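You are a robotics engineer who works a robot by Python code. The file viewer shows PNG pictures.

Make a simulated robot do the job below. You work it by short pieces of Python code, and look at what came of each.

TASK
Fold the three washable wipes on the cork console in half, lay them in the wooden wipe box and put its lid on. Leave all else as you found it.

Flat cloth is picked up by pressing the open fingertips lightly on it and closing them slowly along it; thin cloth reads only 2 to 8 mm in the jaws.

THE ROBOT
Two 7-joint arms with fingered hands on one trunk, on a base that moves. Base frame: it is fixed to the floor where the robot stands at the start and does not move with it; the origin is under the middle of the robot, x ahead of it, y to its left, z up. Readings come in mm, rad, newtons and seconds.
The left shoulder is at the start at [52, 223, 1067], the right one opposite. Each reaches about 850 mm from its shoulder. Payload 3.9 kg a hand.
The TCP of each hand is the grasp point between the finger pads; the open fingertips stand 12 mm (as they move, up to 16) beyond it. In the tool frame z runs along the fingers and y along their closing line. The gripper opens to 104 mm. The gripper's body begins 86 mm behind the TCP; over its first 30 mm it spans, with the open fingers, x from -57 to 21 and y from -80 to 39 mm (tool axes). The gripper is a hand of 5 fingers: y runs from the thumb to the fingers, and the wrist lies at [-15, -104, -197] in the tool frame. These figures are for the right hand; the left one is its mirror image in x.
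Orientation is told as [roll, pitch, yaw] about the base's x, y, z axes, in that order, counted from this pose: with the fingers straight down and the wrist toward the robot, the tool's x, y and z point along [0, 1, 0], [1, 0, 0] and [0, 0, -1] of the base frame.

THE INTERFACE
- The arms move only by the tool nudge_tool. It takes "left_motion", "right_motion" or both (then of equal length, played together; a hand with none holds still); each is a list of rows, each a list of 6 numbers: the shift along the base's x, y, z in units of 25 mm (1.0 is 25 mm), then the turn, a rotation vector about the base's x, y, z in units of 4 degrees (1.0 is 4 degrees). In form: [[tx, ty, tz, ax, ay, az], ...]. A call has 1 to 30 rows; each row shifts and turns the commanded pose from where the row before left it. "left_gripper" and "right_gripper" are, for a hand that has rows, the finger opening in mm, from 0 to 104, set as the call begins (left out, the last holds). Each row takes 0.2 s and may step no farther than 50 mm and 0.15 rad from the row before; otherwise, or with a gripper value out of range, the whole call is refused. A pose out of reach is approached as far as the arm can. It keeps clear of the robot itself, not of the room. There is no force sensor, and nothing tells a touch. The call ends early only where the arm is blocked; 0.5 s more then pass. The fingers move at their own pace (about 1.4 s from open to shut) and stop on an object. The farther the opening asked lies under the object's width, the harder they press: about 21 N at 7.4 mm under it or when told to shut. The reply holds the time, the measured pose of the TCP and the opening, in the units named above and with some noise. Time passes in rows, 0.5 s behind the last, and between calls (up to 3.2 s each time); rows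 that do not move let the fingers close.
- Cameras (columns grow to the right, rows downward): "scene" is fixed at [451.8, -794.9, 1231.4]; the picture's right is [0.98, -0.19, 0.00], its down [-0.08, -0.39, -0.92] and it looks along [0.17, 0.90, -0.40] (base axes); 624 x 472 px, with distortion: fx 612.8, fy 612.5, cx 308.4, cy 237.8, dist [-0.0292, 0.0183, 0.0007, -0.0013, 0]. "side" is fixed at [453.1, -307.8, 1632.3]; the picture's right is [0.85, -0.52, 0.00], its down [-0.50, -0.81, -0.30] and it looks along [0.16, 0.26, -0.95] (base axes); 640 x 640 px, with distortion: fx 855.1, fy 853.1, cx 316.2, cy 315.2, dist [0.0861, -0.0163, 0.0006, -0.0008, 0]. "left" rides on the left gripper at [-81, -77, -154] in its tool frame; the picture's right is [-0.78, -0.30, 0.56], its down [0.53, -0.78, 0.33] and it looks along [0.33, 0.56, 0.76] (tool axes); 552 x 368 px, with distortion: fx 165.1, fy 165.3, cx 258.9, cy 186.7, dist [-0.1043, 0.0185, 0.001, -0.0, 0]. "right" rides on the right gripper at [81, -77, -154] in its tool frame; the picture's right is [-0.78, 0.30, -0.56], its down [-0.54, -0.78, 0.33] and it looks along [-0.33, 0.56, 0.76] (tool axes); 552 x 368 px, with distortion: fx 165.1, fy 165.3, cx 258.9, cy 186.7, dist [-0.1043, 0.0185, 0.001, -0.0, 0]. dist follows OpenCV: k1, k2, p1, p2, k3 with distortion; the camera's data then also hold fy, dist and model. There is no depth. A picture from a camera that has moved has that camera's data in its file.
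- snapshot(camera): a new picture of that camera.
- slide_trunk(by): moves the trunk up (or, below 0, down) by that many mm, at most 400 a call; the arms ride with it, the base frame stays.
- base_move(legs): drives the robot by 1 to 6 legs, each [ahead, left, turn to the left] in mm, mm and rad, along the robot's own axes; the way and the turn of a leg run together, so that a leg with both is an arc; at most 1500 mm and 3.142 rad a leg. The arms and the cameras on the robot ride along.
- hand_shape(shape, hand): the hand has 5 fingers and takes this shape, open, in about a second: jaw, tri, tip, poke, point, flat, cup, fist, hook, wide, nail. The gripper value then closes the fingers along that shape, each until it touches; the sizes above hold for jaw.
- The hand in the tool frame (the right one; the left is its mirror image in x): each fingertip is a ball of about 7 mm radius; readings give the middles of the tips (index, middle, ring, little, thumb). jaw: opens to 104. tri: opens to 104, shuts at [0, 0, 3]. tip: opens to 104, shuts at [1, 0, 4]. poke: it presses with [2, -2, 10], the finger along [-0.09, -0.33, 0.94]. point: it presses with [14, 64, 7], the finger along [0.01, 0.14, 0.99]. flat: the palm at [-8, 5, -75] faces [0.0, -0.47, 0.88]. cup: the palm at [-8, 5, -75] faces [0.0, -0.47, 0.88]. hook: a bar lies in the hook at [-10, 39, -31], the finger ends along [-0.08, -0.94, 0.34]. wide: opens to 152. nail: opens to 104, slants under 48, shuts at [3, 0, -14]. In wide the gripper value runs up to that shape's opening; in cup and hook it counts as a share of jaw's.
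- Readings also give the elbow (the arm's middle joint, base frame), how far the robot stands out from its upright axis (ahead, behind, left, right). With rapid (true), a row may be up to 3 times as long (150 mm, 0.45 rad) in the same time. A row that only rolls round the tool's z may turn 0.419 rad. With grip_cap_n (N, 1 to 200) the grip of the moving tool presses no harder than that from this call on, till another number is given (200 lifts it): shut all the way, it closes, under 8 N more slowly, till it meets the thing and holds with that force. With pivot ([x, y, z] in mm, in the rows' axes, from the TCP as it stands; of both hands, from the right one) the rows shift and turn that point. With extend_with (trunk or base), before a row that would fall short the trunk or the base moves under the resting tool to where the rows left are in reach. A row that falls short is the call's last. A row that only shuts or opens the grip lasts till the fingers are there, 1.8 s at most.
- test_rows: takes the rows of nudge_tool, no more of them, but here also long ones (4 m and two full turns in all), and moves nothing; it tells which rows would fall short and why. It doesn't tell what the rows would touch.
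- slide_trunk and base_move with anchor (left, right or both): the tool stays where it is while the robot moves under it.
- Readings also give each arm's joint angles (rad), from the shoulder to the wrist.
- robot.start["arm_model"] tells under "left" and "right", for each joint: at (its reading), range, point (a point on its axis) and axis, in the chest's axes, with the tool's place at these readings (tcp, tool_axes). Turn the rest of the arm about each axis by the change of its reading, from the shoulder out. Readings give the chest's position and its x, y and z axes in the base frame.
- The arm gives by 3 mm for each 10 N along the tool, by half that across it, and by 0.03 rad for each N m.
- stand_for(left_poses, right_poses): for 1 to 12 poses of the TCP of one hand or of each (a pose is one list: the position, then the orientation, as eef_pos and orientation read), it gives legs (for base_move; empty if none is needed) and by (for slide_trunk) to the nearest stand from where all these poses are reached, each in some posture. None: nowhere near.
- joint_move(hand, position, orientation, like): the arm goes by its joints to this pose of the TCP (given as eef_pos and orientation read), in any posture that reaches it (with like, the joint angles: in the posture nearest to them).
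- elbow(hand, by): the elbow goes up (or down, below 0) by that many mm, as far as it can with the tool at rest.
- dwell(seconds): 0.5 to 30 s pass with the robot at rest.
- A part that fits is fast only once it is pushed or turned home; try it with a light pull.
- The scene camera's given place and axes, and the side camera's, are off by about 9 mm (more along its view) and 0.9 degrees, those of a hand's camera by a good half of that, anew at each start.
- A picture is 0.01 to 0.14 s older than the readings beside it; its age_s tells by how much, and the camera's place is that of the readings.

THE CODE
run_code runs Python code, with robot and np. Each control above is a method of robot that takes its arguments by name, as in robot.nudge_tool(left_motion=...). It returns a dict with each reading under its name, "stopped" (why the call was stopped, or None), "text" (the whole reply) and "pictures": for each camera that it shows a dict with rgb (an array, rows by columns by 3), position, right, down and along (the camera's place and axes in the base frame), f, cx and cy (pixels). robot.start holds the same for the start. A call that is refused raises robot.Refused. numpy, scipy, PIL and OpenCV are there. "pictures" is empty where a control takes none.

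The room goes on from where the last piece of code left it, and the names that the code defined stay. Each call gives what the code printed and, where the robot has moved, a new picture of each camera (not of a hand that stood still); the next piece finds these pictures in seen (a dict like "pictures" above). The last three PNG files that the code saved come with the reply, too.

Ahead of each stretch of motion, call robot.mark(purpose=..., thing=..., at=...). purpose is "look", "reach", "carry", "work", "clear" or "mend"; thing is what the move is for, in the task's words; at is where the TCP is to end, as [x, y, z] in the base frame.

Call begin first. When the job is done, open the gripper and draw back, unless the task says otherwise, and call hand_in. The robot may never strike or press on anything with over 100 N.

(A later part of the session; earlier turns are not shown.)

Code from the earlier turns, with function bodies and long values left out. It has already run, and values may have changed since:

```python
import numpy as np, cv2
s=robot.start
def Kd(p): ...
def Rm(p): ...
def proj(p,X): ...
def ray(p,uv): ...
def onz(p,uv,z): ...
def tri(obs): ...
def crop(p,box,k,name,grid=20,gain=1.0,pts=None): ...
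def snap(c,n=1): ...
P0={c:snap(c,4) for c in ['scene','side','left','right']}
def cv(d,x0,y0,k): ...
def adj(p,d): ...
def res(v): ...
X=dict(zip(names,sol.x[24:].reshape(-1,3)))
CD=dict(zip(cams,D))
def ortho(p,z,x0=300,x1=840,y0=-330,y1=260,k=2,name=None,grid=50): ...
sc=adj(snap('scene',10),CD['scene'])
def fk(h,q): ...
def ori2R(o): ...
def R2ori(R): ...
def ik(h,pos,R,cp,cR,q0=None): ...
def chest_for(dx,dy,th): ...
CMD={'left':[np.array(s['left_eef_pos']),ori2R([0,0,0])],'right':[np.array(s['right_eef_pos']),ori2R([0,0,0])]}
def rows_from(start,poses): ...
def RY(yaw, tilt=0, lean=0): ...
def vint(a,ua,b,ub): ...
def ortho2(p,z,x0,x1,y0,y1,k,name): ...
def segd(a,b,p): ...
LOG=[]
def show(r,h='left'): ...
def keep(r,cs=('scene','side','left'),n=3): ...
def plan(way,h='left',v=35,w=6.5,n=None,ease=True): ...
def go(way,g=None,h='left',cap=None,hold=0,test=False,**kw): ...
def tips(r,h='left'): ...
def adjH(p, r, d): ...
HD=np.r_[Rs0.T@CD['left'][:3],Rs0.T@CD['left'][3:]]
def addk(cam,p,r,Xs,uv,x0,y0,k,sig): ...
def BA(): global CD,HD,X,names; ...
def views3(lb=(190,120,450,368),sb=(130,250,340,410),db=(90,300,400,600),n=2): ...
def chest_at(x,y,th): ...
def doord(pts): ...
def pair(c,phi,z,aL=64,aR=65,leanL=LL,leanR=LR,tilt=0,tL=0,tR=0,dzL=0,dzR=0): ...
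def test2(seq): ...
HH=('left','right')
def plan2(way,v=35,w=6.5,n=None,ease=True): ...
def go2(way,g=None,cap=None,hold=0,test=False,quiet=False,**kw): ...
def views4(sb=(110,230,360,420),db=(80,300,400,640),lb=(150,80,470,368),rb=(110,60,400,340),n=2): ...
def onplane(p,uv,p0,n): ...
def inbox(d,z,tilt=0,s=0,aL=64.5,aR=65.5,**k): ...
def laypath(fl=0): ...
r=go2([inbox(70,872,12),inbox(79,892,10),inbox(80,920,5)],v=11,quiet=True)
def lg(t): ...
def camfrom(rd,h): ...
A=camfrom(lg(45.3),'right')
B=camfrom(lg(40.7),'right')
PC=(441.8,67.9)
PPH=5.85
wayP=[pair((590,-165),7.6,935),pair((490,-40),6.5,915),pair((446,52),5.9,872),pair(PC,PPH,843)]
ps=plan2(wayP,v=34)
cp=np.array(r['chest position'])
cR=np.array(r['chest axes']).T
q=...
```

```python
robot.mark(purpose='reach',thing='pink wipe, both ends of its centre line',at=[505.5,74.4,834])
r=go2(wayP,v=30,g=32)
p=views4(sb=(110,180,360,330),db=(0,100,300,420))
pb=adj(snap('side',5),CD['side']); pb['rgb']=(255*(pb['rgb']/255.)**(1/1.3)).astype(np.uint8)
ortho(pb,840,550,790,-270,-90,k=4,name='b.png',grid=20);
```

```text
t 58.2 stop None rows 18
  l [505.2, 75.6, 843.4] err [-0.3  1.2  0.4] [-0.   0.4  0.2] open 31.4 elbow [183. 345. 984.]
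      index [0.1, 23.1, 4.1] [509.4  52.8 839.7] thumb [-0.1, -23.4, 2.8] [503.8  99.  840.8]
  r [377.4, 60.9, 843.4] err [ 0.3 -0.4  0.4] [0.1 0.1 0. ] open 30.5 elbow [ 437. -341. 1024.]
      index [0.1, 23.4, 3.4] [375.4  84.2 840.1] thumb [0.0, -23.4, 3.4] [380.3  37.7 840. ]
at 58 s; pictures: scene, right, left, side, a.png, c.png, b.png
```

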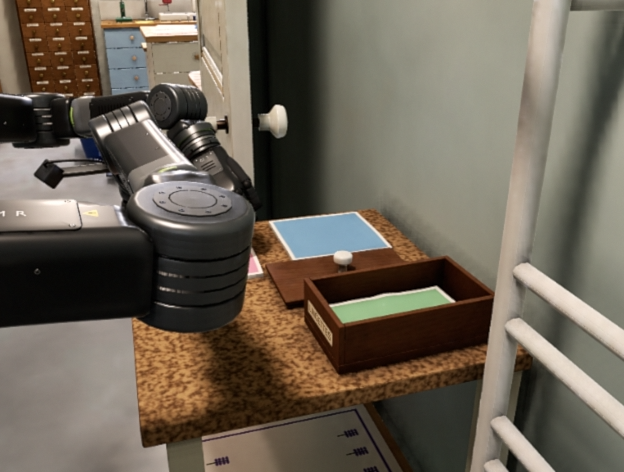

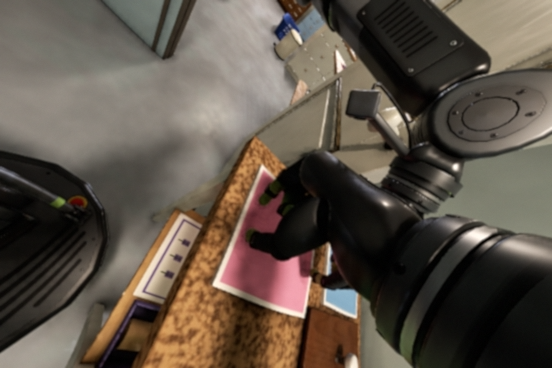

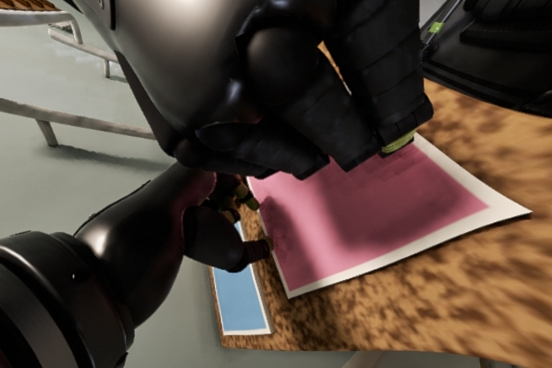

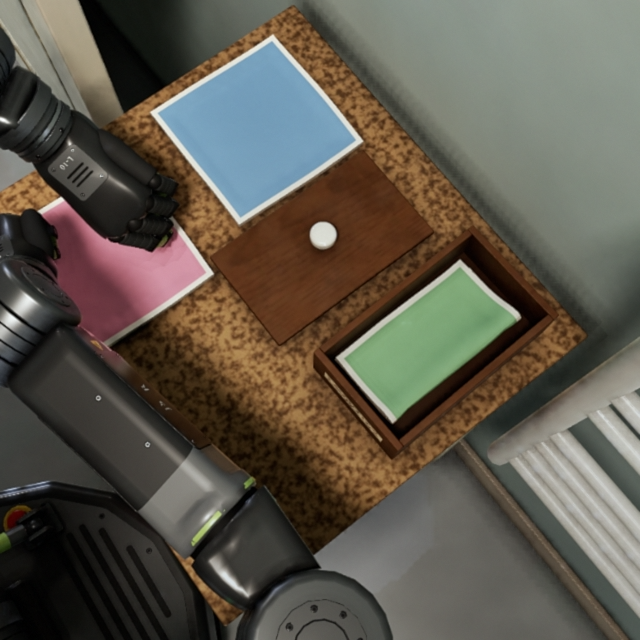

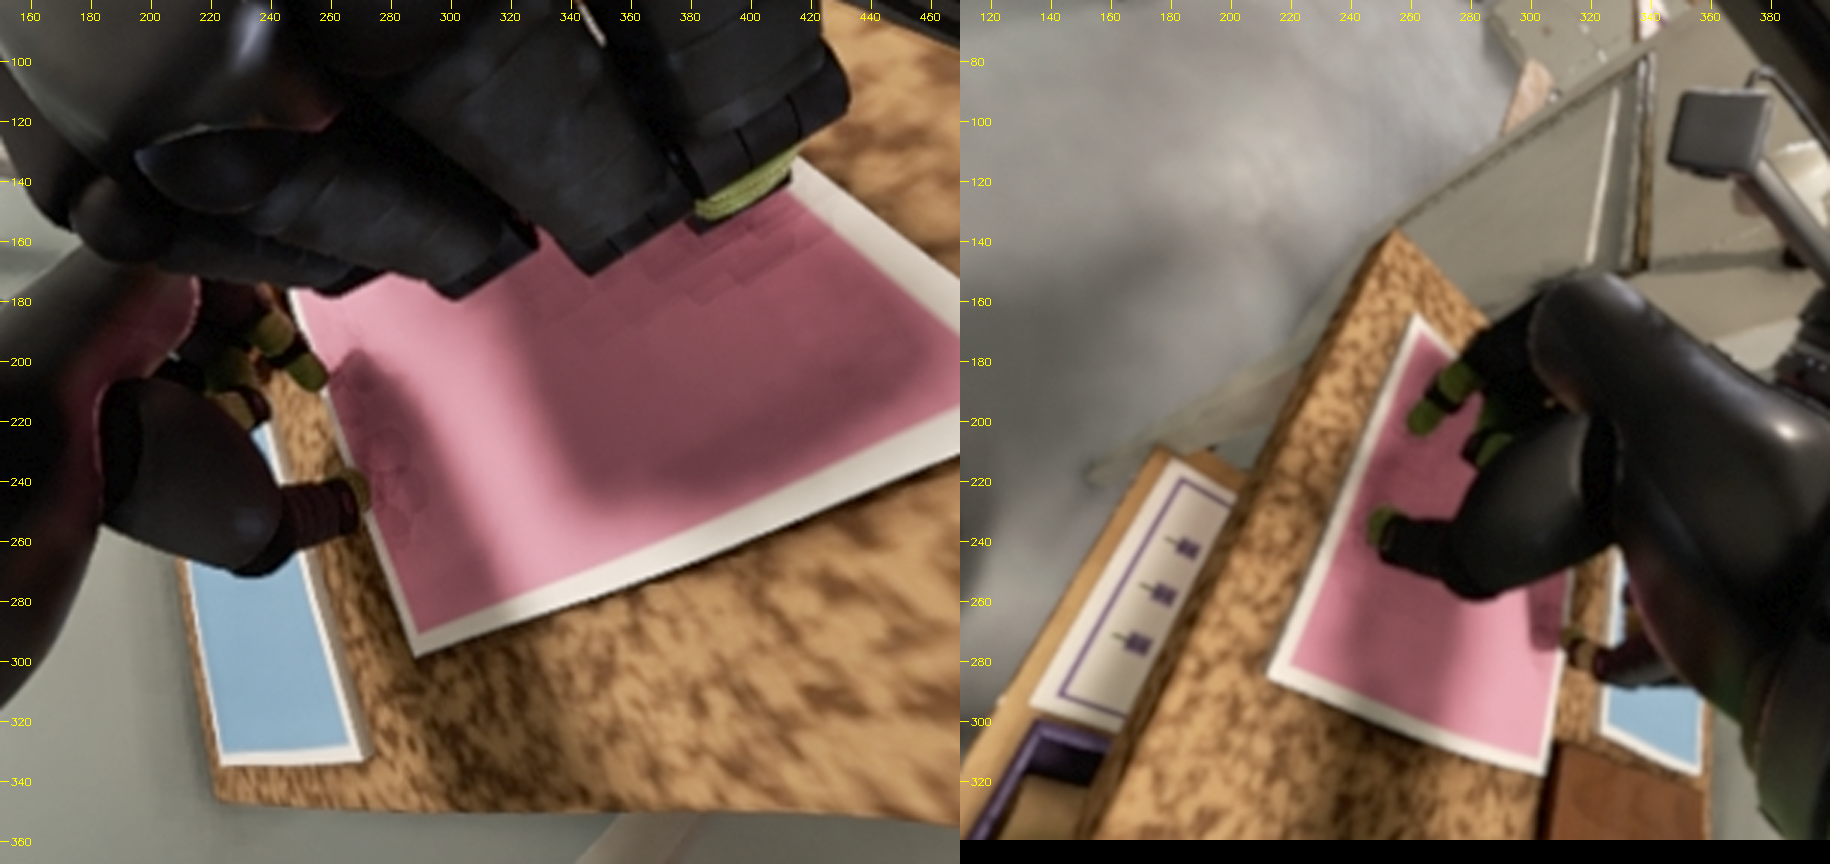

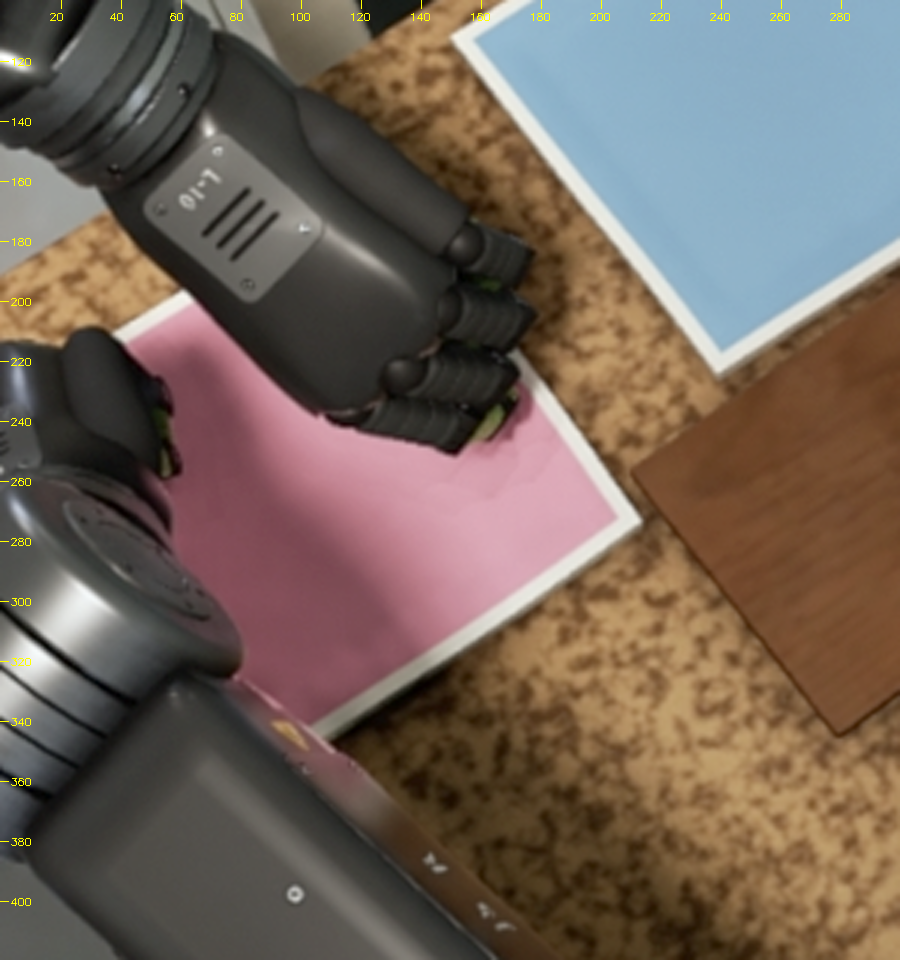

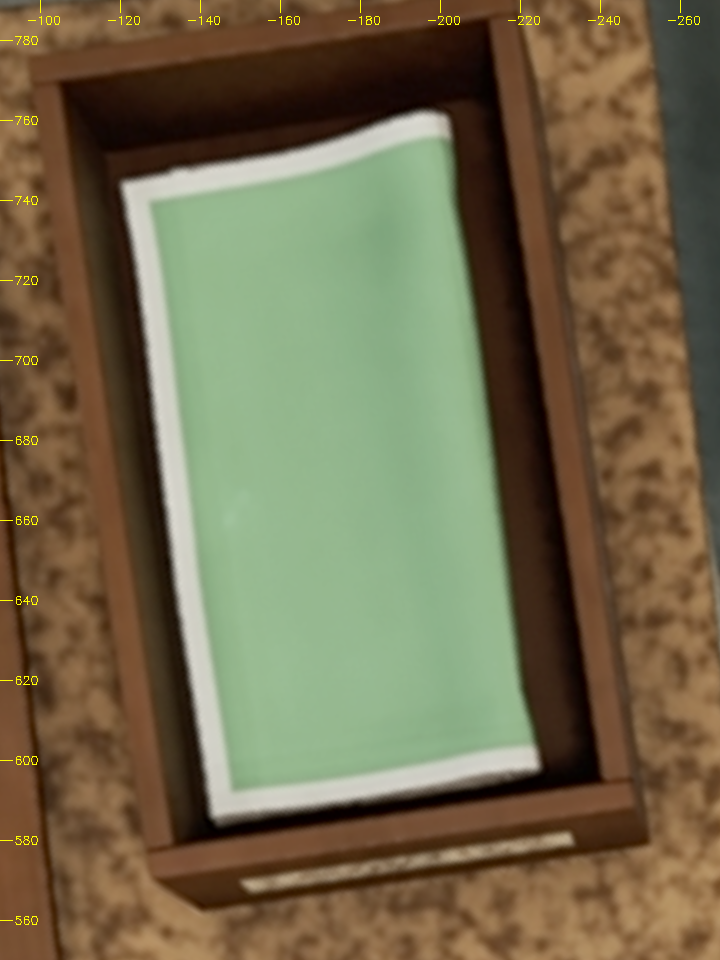

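```python
Lc=camfrom(lg(53.3),'left')
for nm,(xy,uv) in dict(far_crease=((761,-200),(292.5,226)),near_crease=((598,-224),(405,129.5)),far_edge=((744.5,-120.3),(323.3,287))).items():
    print(nm,tri([(pb,proj(pb,[*xy,840])[0]),(Lc,np.array(uv,float))]))
w=pair(PC,PPH,831.6,dzR=0.5); w['left']=(w['left'][0]+[0,-0.7,0],w['left'][1]); w['right']=(w['right'][0]+[0,-0.3,0],w['right'][1])
r=go2([w],n=4)
```

```text
far_crease (array([ 756.55584795, -201.04501584,  853.18112566]), [array([ 0.1, -0.9]), array([ 0.3, -0.6])])
near_crease (array([ 595.81049984, -224.97041342,  850.46160789]), [array([-0.3,  0.1]), array([-0.4,  0.2])])
far_edge (array([ 743.43129664, -120.72979161,  843.23682864]), [array([-0.1, -0.3]), array([ 0. , -0.3])])
t 59.5 stop None rows 4
  l [506.0, 74.2, 833.1] err [0.5 0.5 1.5] [-0.   0.4  0.2] open 31.2 elbow [180. 340. 979.]
      index [0.3, 22.4, 3.5] [510.1  52.1 830. ] thumb [-0.1, -23.4, 2.8] [504.6  97.6 830.5]
  r [376.5, 61.5, 833.6] err [-0.6  0.5  1.5] [ 0.4  0.  -0.1] open 32.0 elbow [ 440. -340. 1011.]
      index [0.1, 23.4, 3.4] [374.6  84.8 830.4] thumb [0.0, -23.4, 3.4] [379.4  38.3 830.1]
at 60 s; pictures: scene, right, left, side
```

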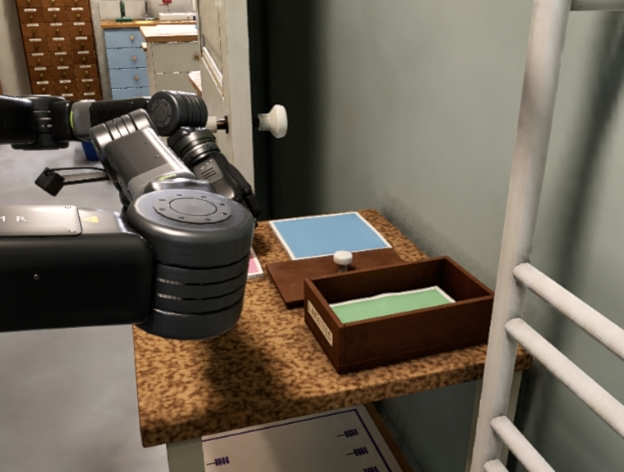

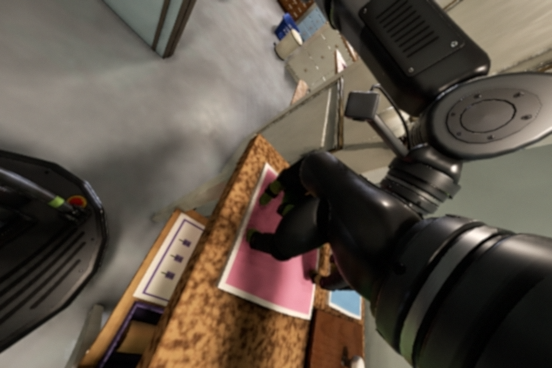

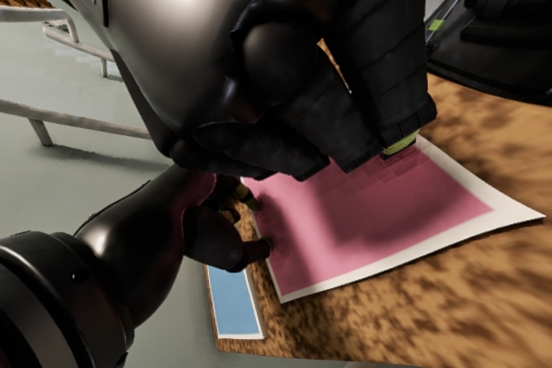

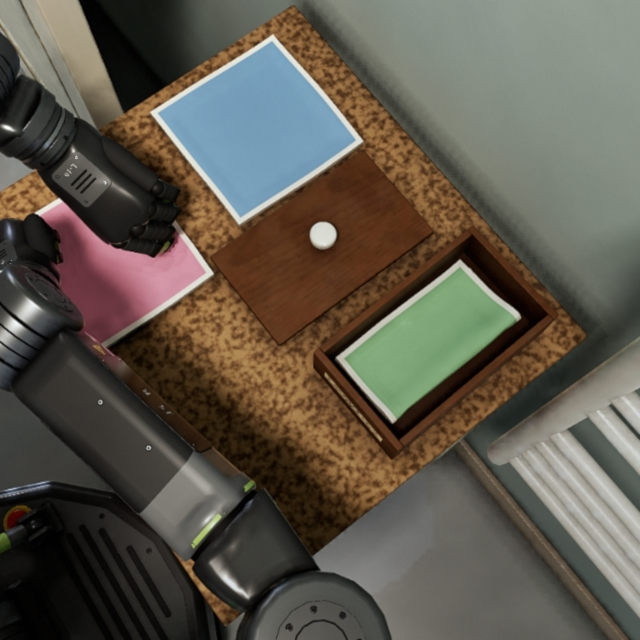

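```python
robot.mark(purpose='work',thing='fold the pink wipe in half',at=[506,74,925])
w={h:(CMD[h][0]+[0,0,-0.8],CMD[h][1]) for h in HH}
r=go2([w],g=0,cap=7.5,n=1,hold=5)
p=views4(sb=(110,180,360,330),db=(0,100,300,420))
```

```text
t 61.3 stop None rows 6
  l [506.0, 75.1, 834.3] err [0.5 1.4 3.5] [ 0.2 -0.1 -0.3] open 0.0 elbow [180. 340. 979.]
      index [-0.4, 12.1, 5.8] [509.3  63.3 828.8] thumb [0.7, -6.1, 3.4] [507.5  81.4 831.5]
  r [376.5, 61.5, 834.1] err [-0.6  0.5  2.8] [ 0.1 -0.  -0.1] open 0.2 elbow [ 440. -340. 1011.]
      index [1.2, 5.4, 5.3] [375.6  66.8 828.7] thumb [-0.8, -11.0, 4.2] [379.1  50.7 830.1]
at 61 s; pictures: scene, right, left, side, a.png, b.png, c.png
```

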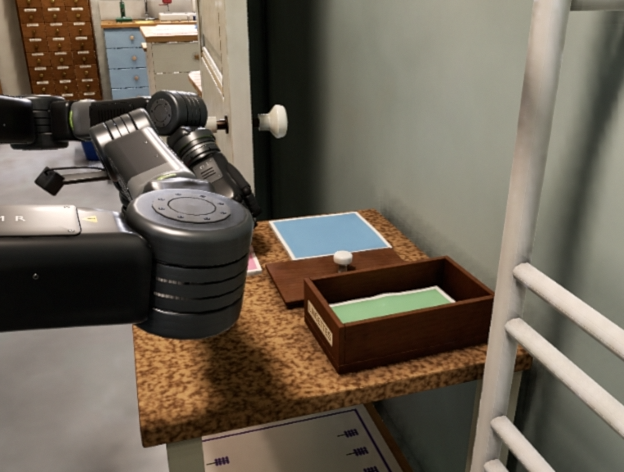

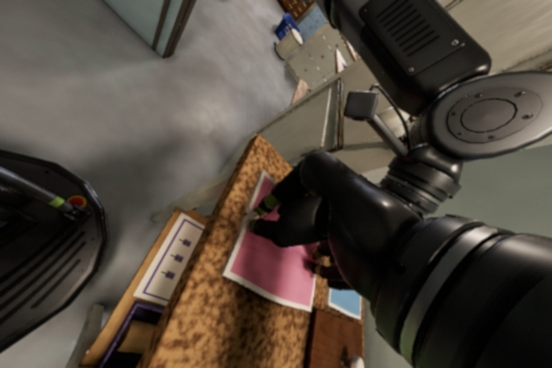

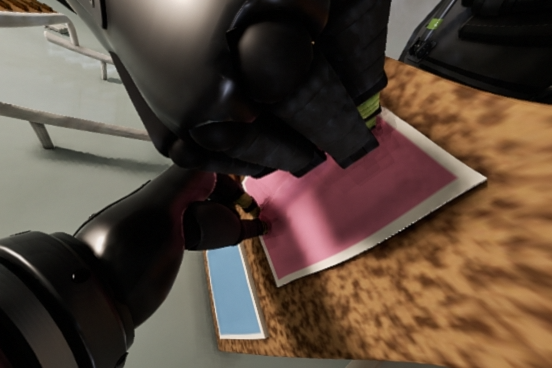

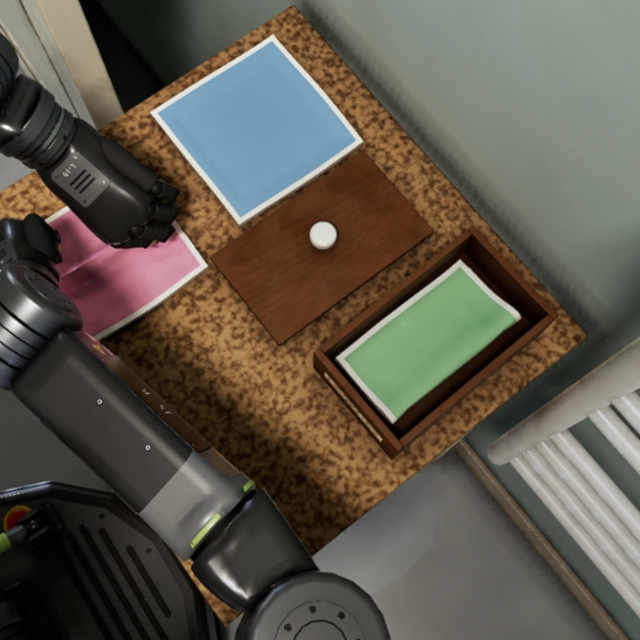

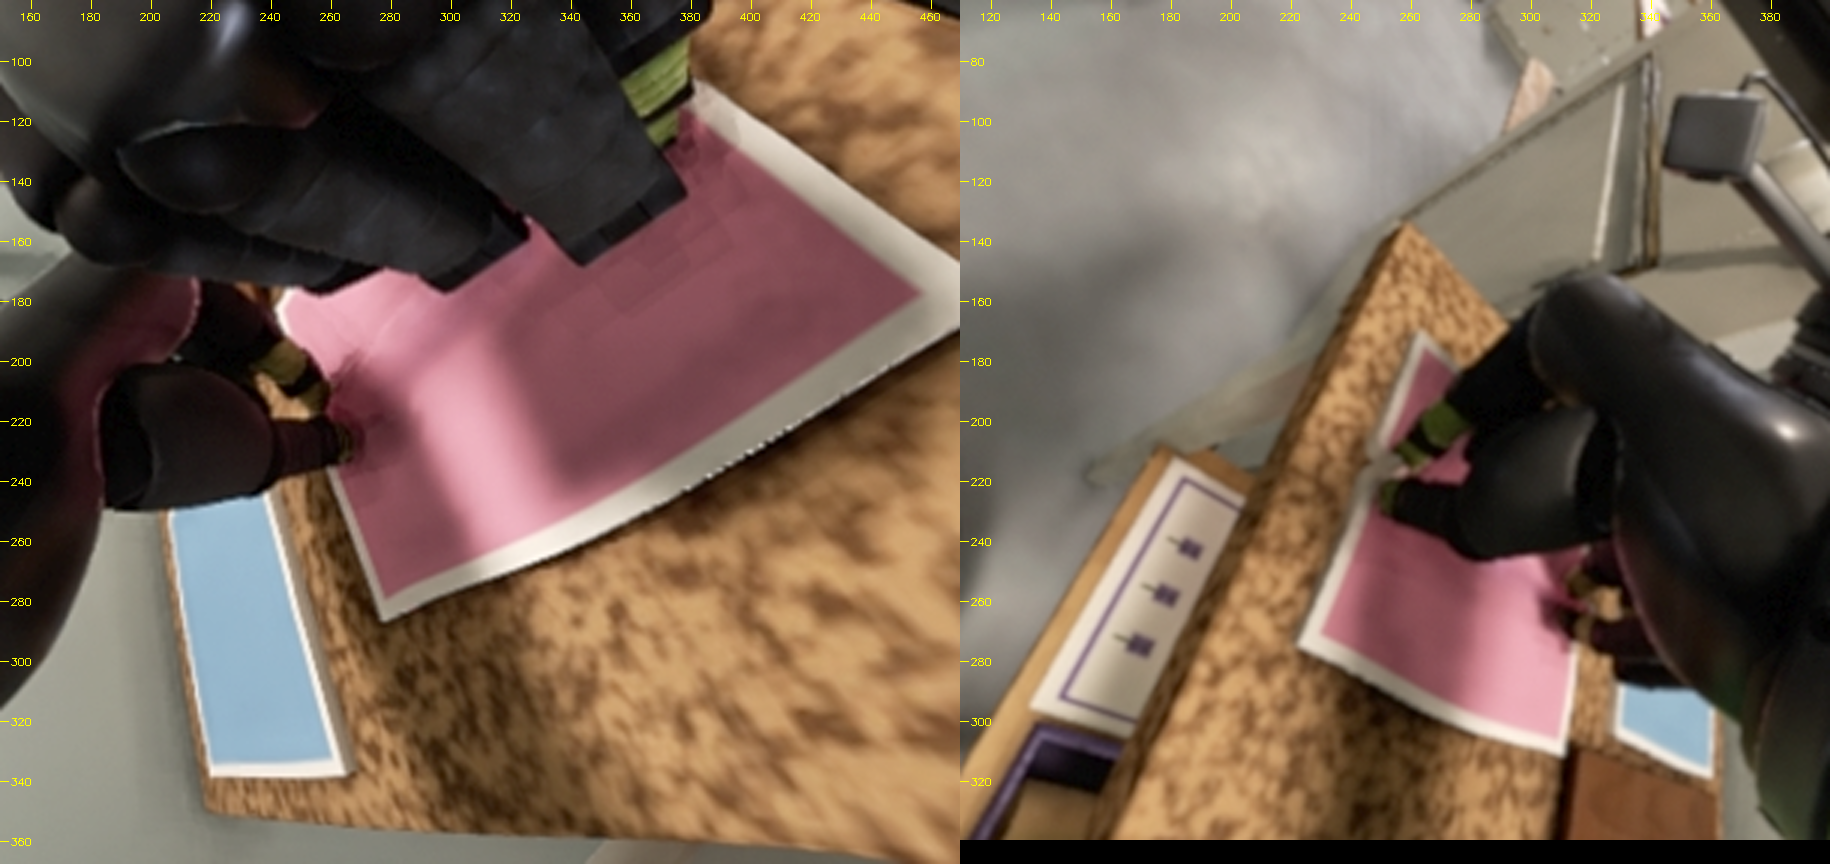

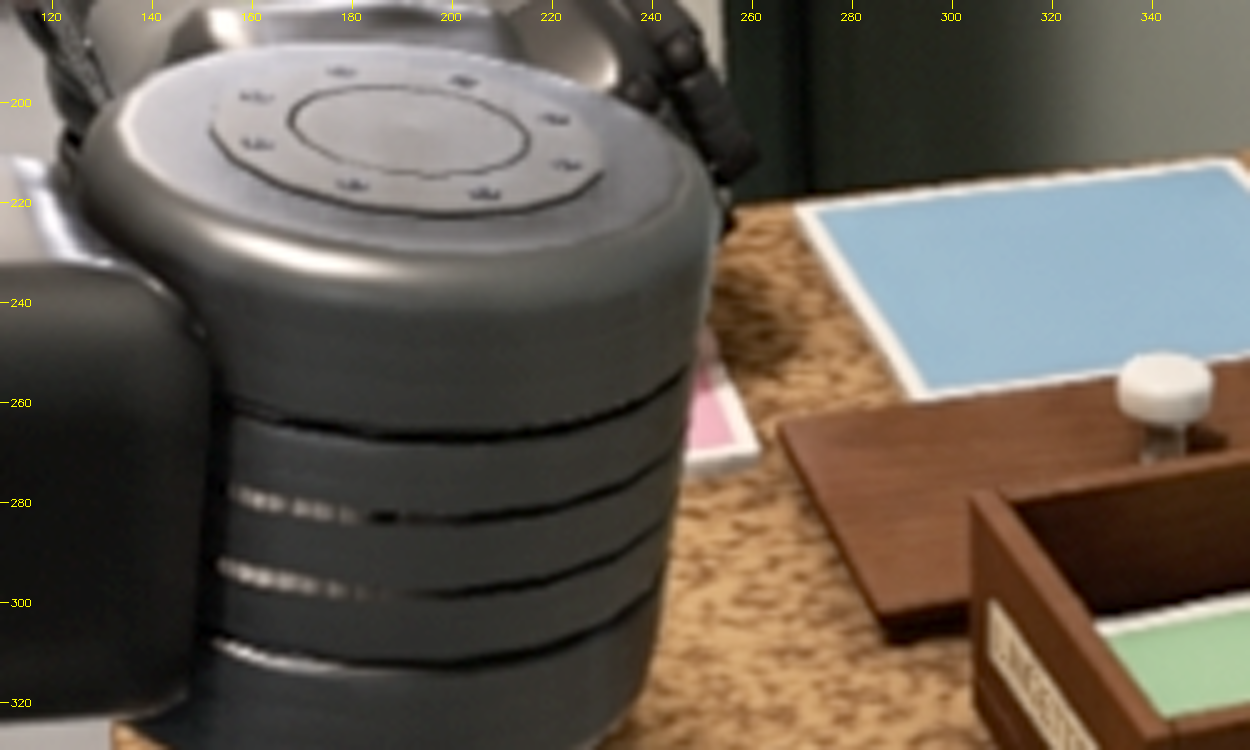

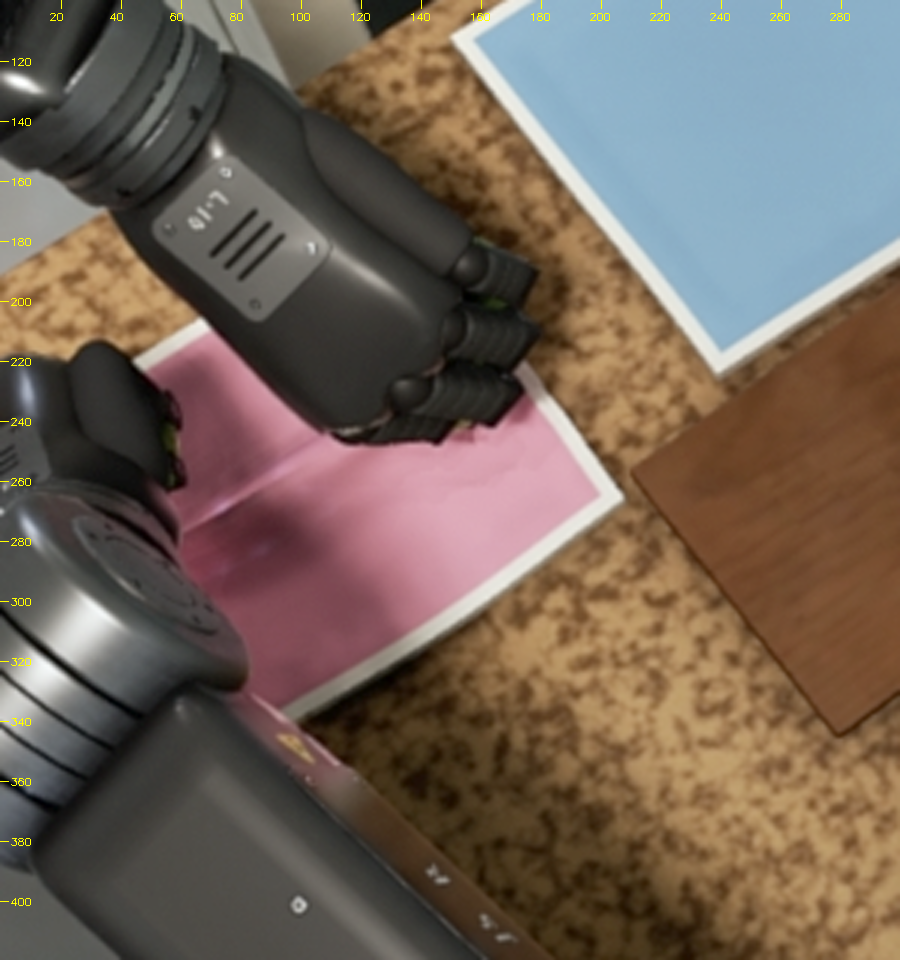

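```python
r=go2([pair(PC,PPH,850,aL=64.3,aR=65.2),pair(PC,PPH,885,aL=64.5,aR=65.5),pair((443,62),PPH,930,aL=64.5,aR=65.5)],v=12)
p=views4(sb=(110,130,360,330),db=(0,100,300,420))
```

```text
t 64.1 stop None rows 11
  l [506.9, 68.9, 931.3] err [-0.3  0.3  1.3] [ 0.3  0.1 -0.3] open 0.0 elbow [211. 338. 996.]
      index [-0.9, 8.9, 4.8] [509.   60.2 926.5] thumb [0.8, -6.2, 4.6] [509.   75.3 927.5]
  r [377.6, 56.6, 931.2] err [-0.2  1.3  1.2] [ 0.1 -0.  -0.1] open 0.2 elbow [ 440. -349. 1118.]
      index [1.4, 5.4, 4.8] [376.4  61.9 926.2] thumb [-0.8, -11.0, 4.2] [380.2  45.8 927.2]
at 66 s; pictures: scene, right, left, side, a.png, b.png, c.png
```

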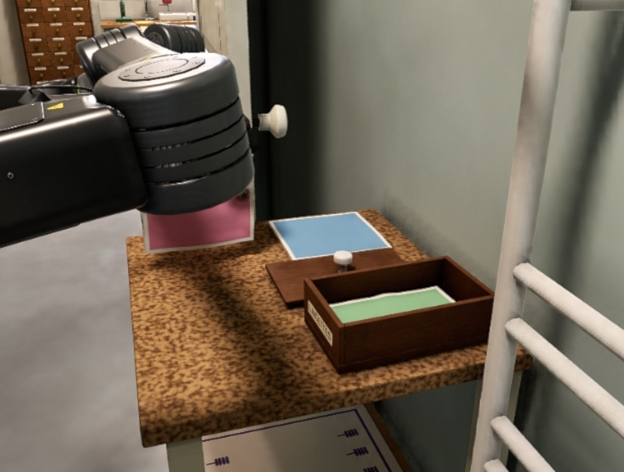

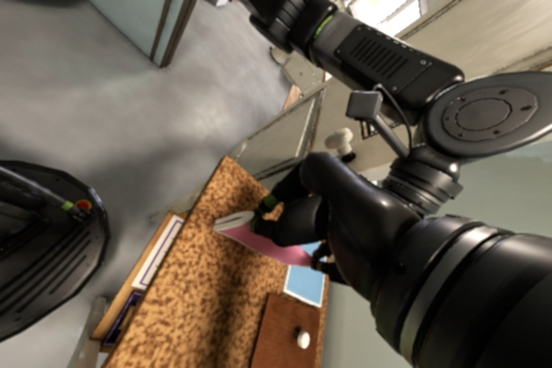

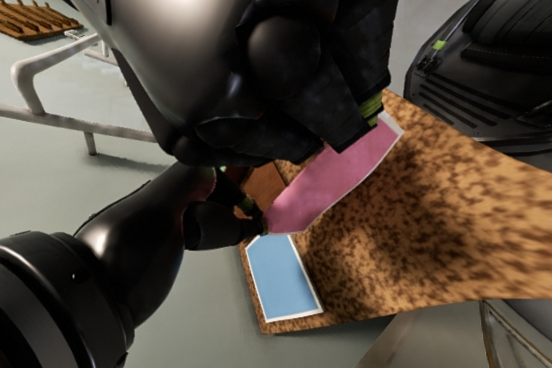

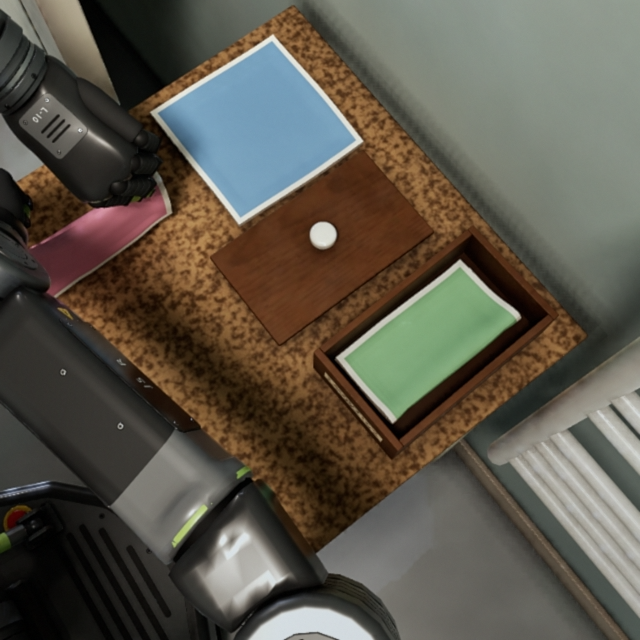

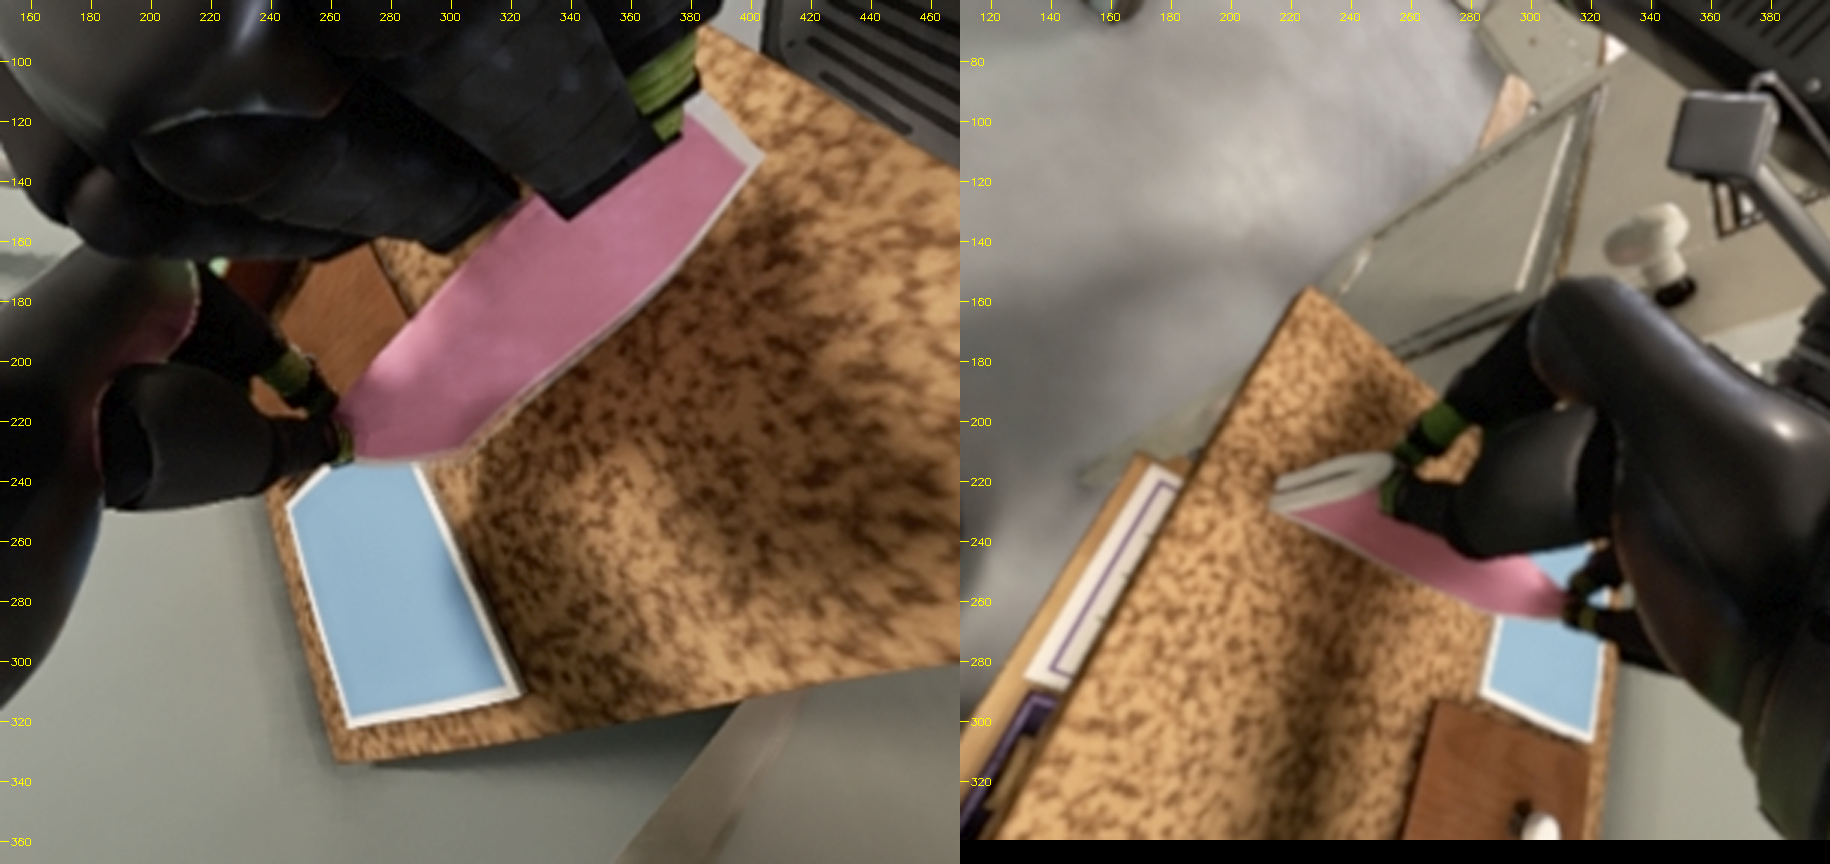

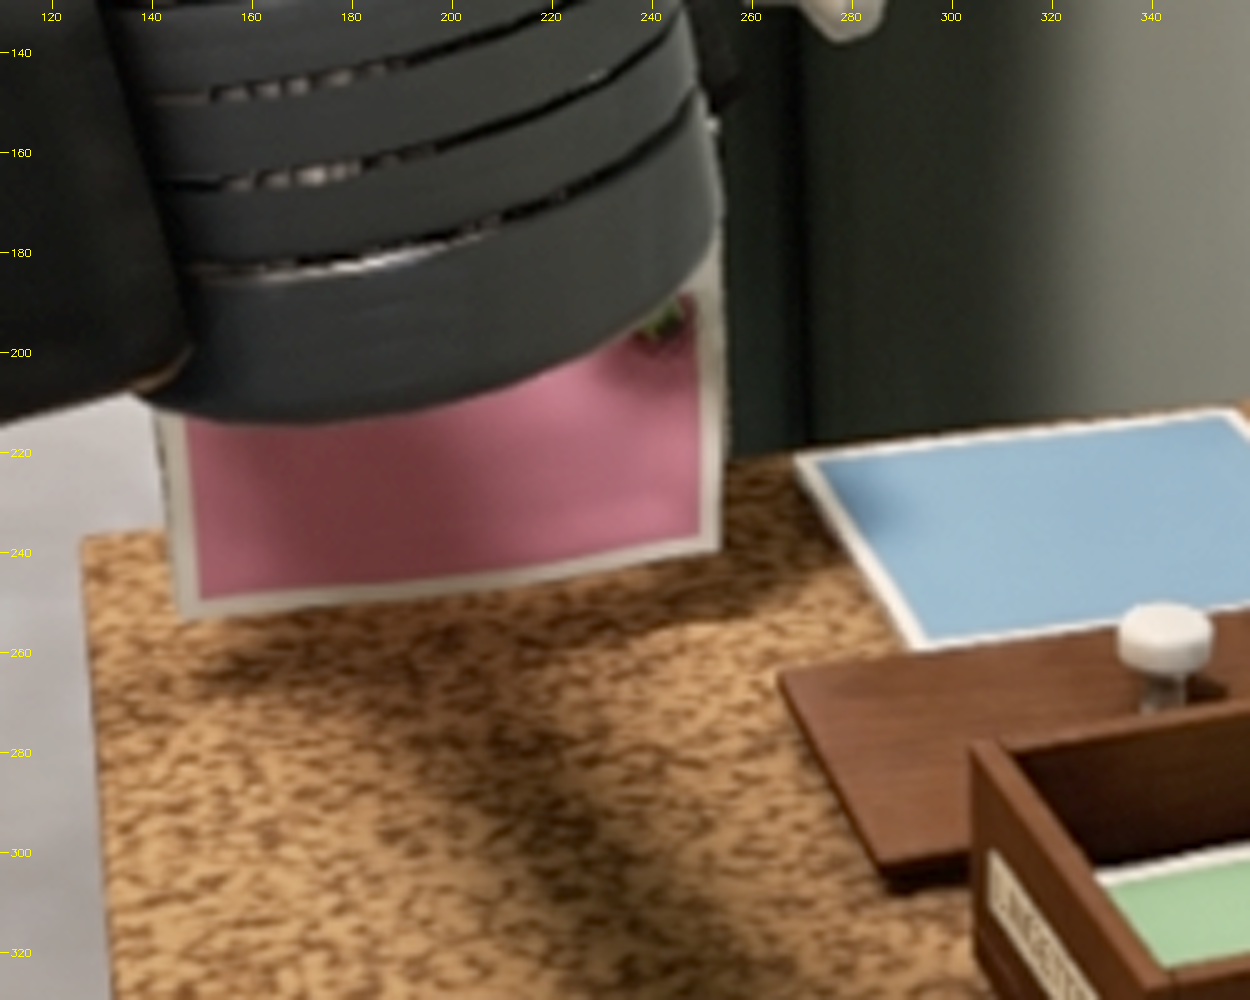

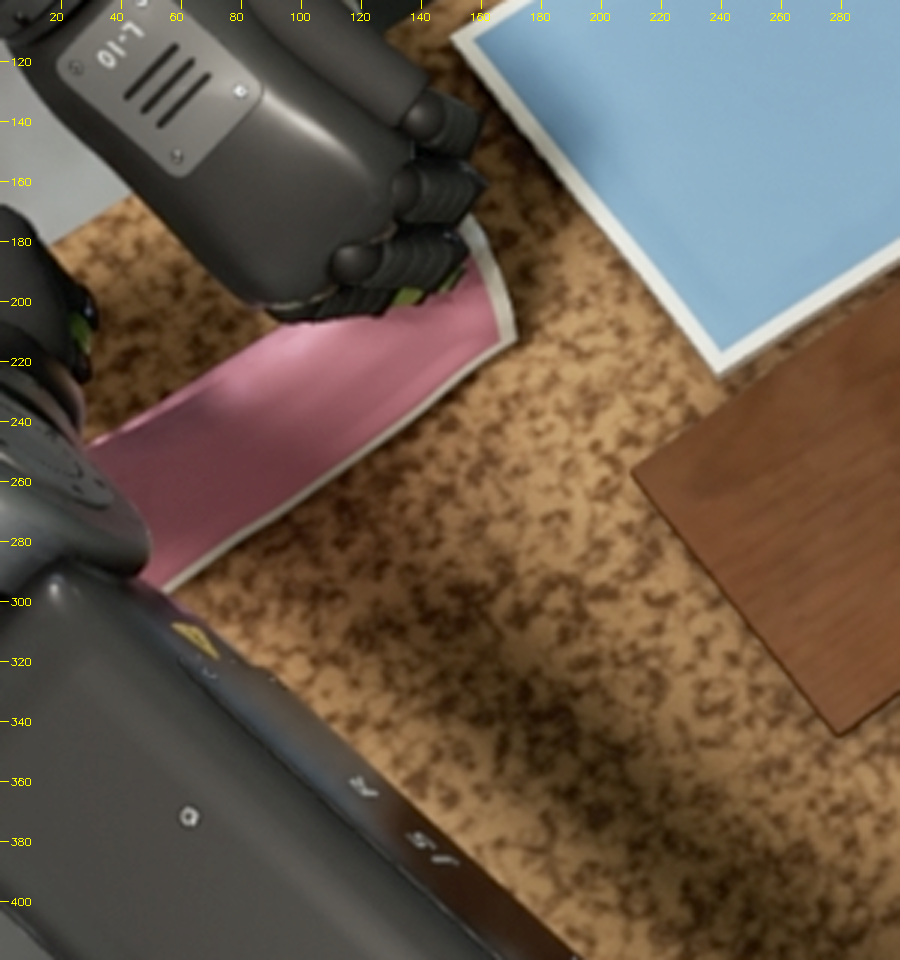

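```python
pr=snap('right',2); print('near knob',tri([(camfrom(r,'right'),np.array([338,136.])),(sc,np.array([194,121.]))]))
robot.mark(purpose='carry',thing='folded pink wipe into the wipe box',at=[736,-190,872])
k=dict(aL=64.5,aR=65.5)
way=[pair((475,-15),6.4,968,**k),pair((545,-115),7.3,983,**k),inbox(20,983,s=-45),inbox(19,974,s=-1),inbox(14,948,s=1)]
if go2(way,v=26,test=True):
    r=go2(way,v=26,quiet=True)
    p=views4(sb=(260,160,510,390),db=(270,180,590,500))
```

```text
near knob (array([445.50892074, 297.09127499, 980.69515049]), [array([ 2.9, -1.3]), array([-0.1,  3.5])])
19 every row is in reach
t 71.0 stop None rows 19
  l [729.9, -133.9, 948.6] err [ 0.6 -0.3  0.6] [ 0.2  0.3 -0.2] open 0.0 elbow [ 412.  118. 1023.]
  r [600.4, -151.5, 947.3] err [-0.2  0.8 -0.7] [-0.  -0.1  0.1] open 0.2 elbow [ 434. -504. 1073.]
at 71 s; pictures: scene, right, left, side, a.png, b.png, c.png
```

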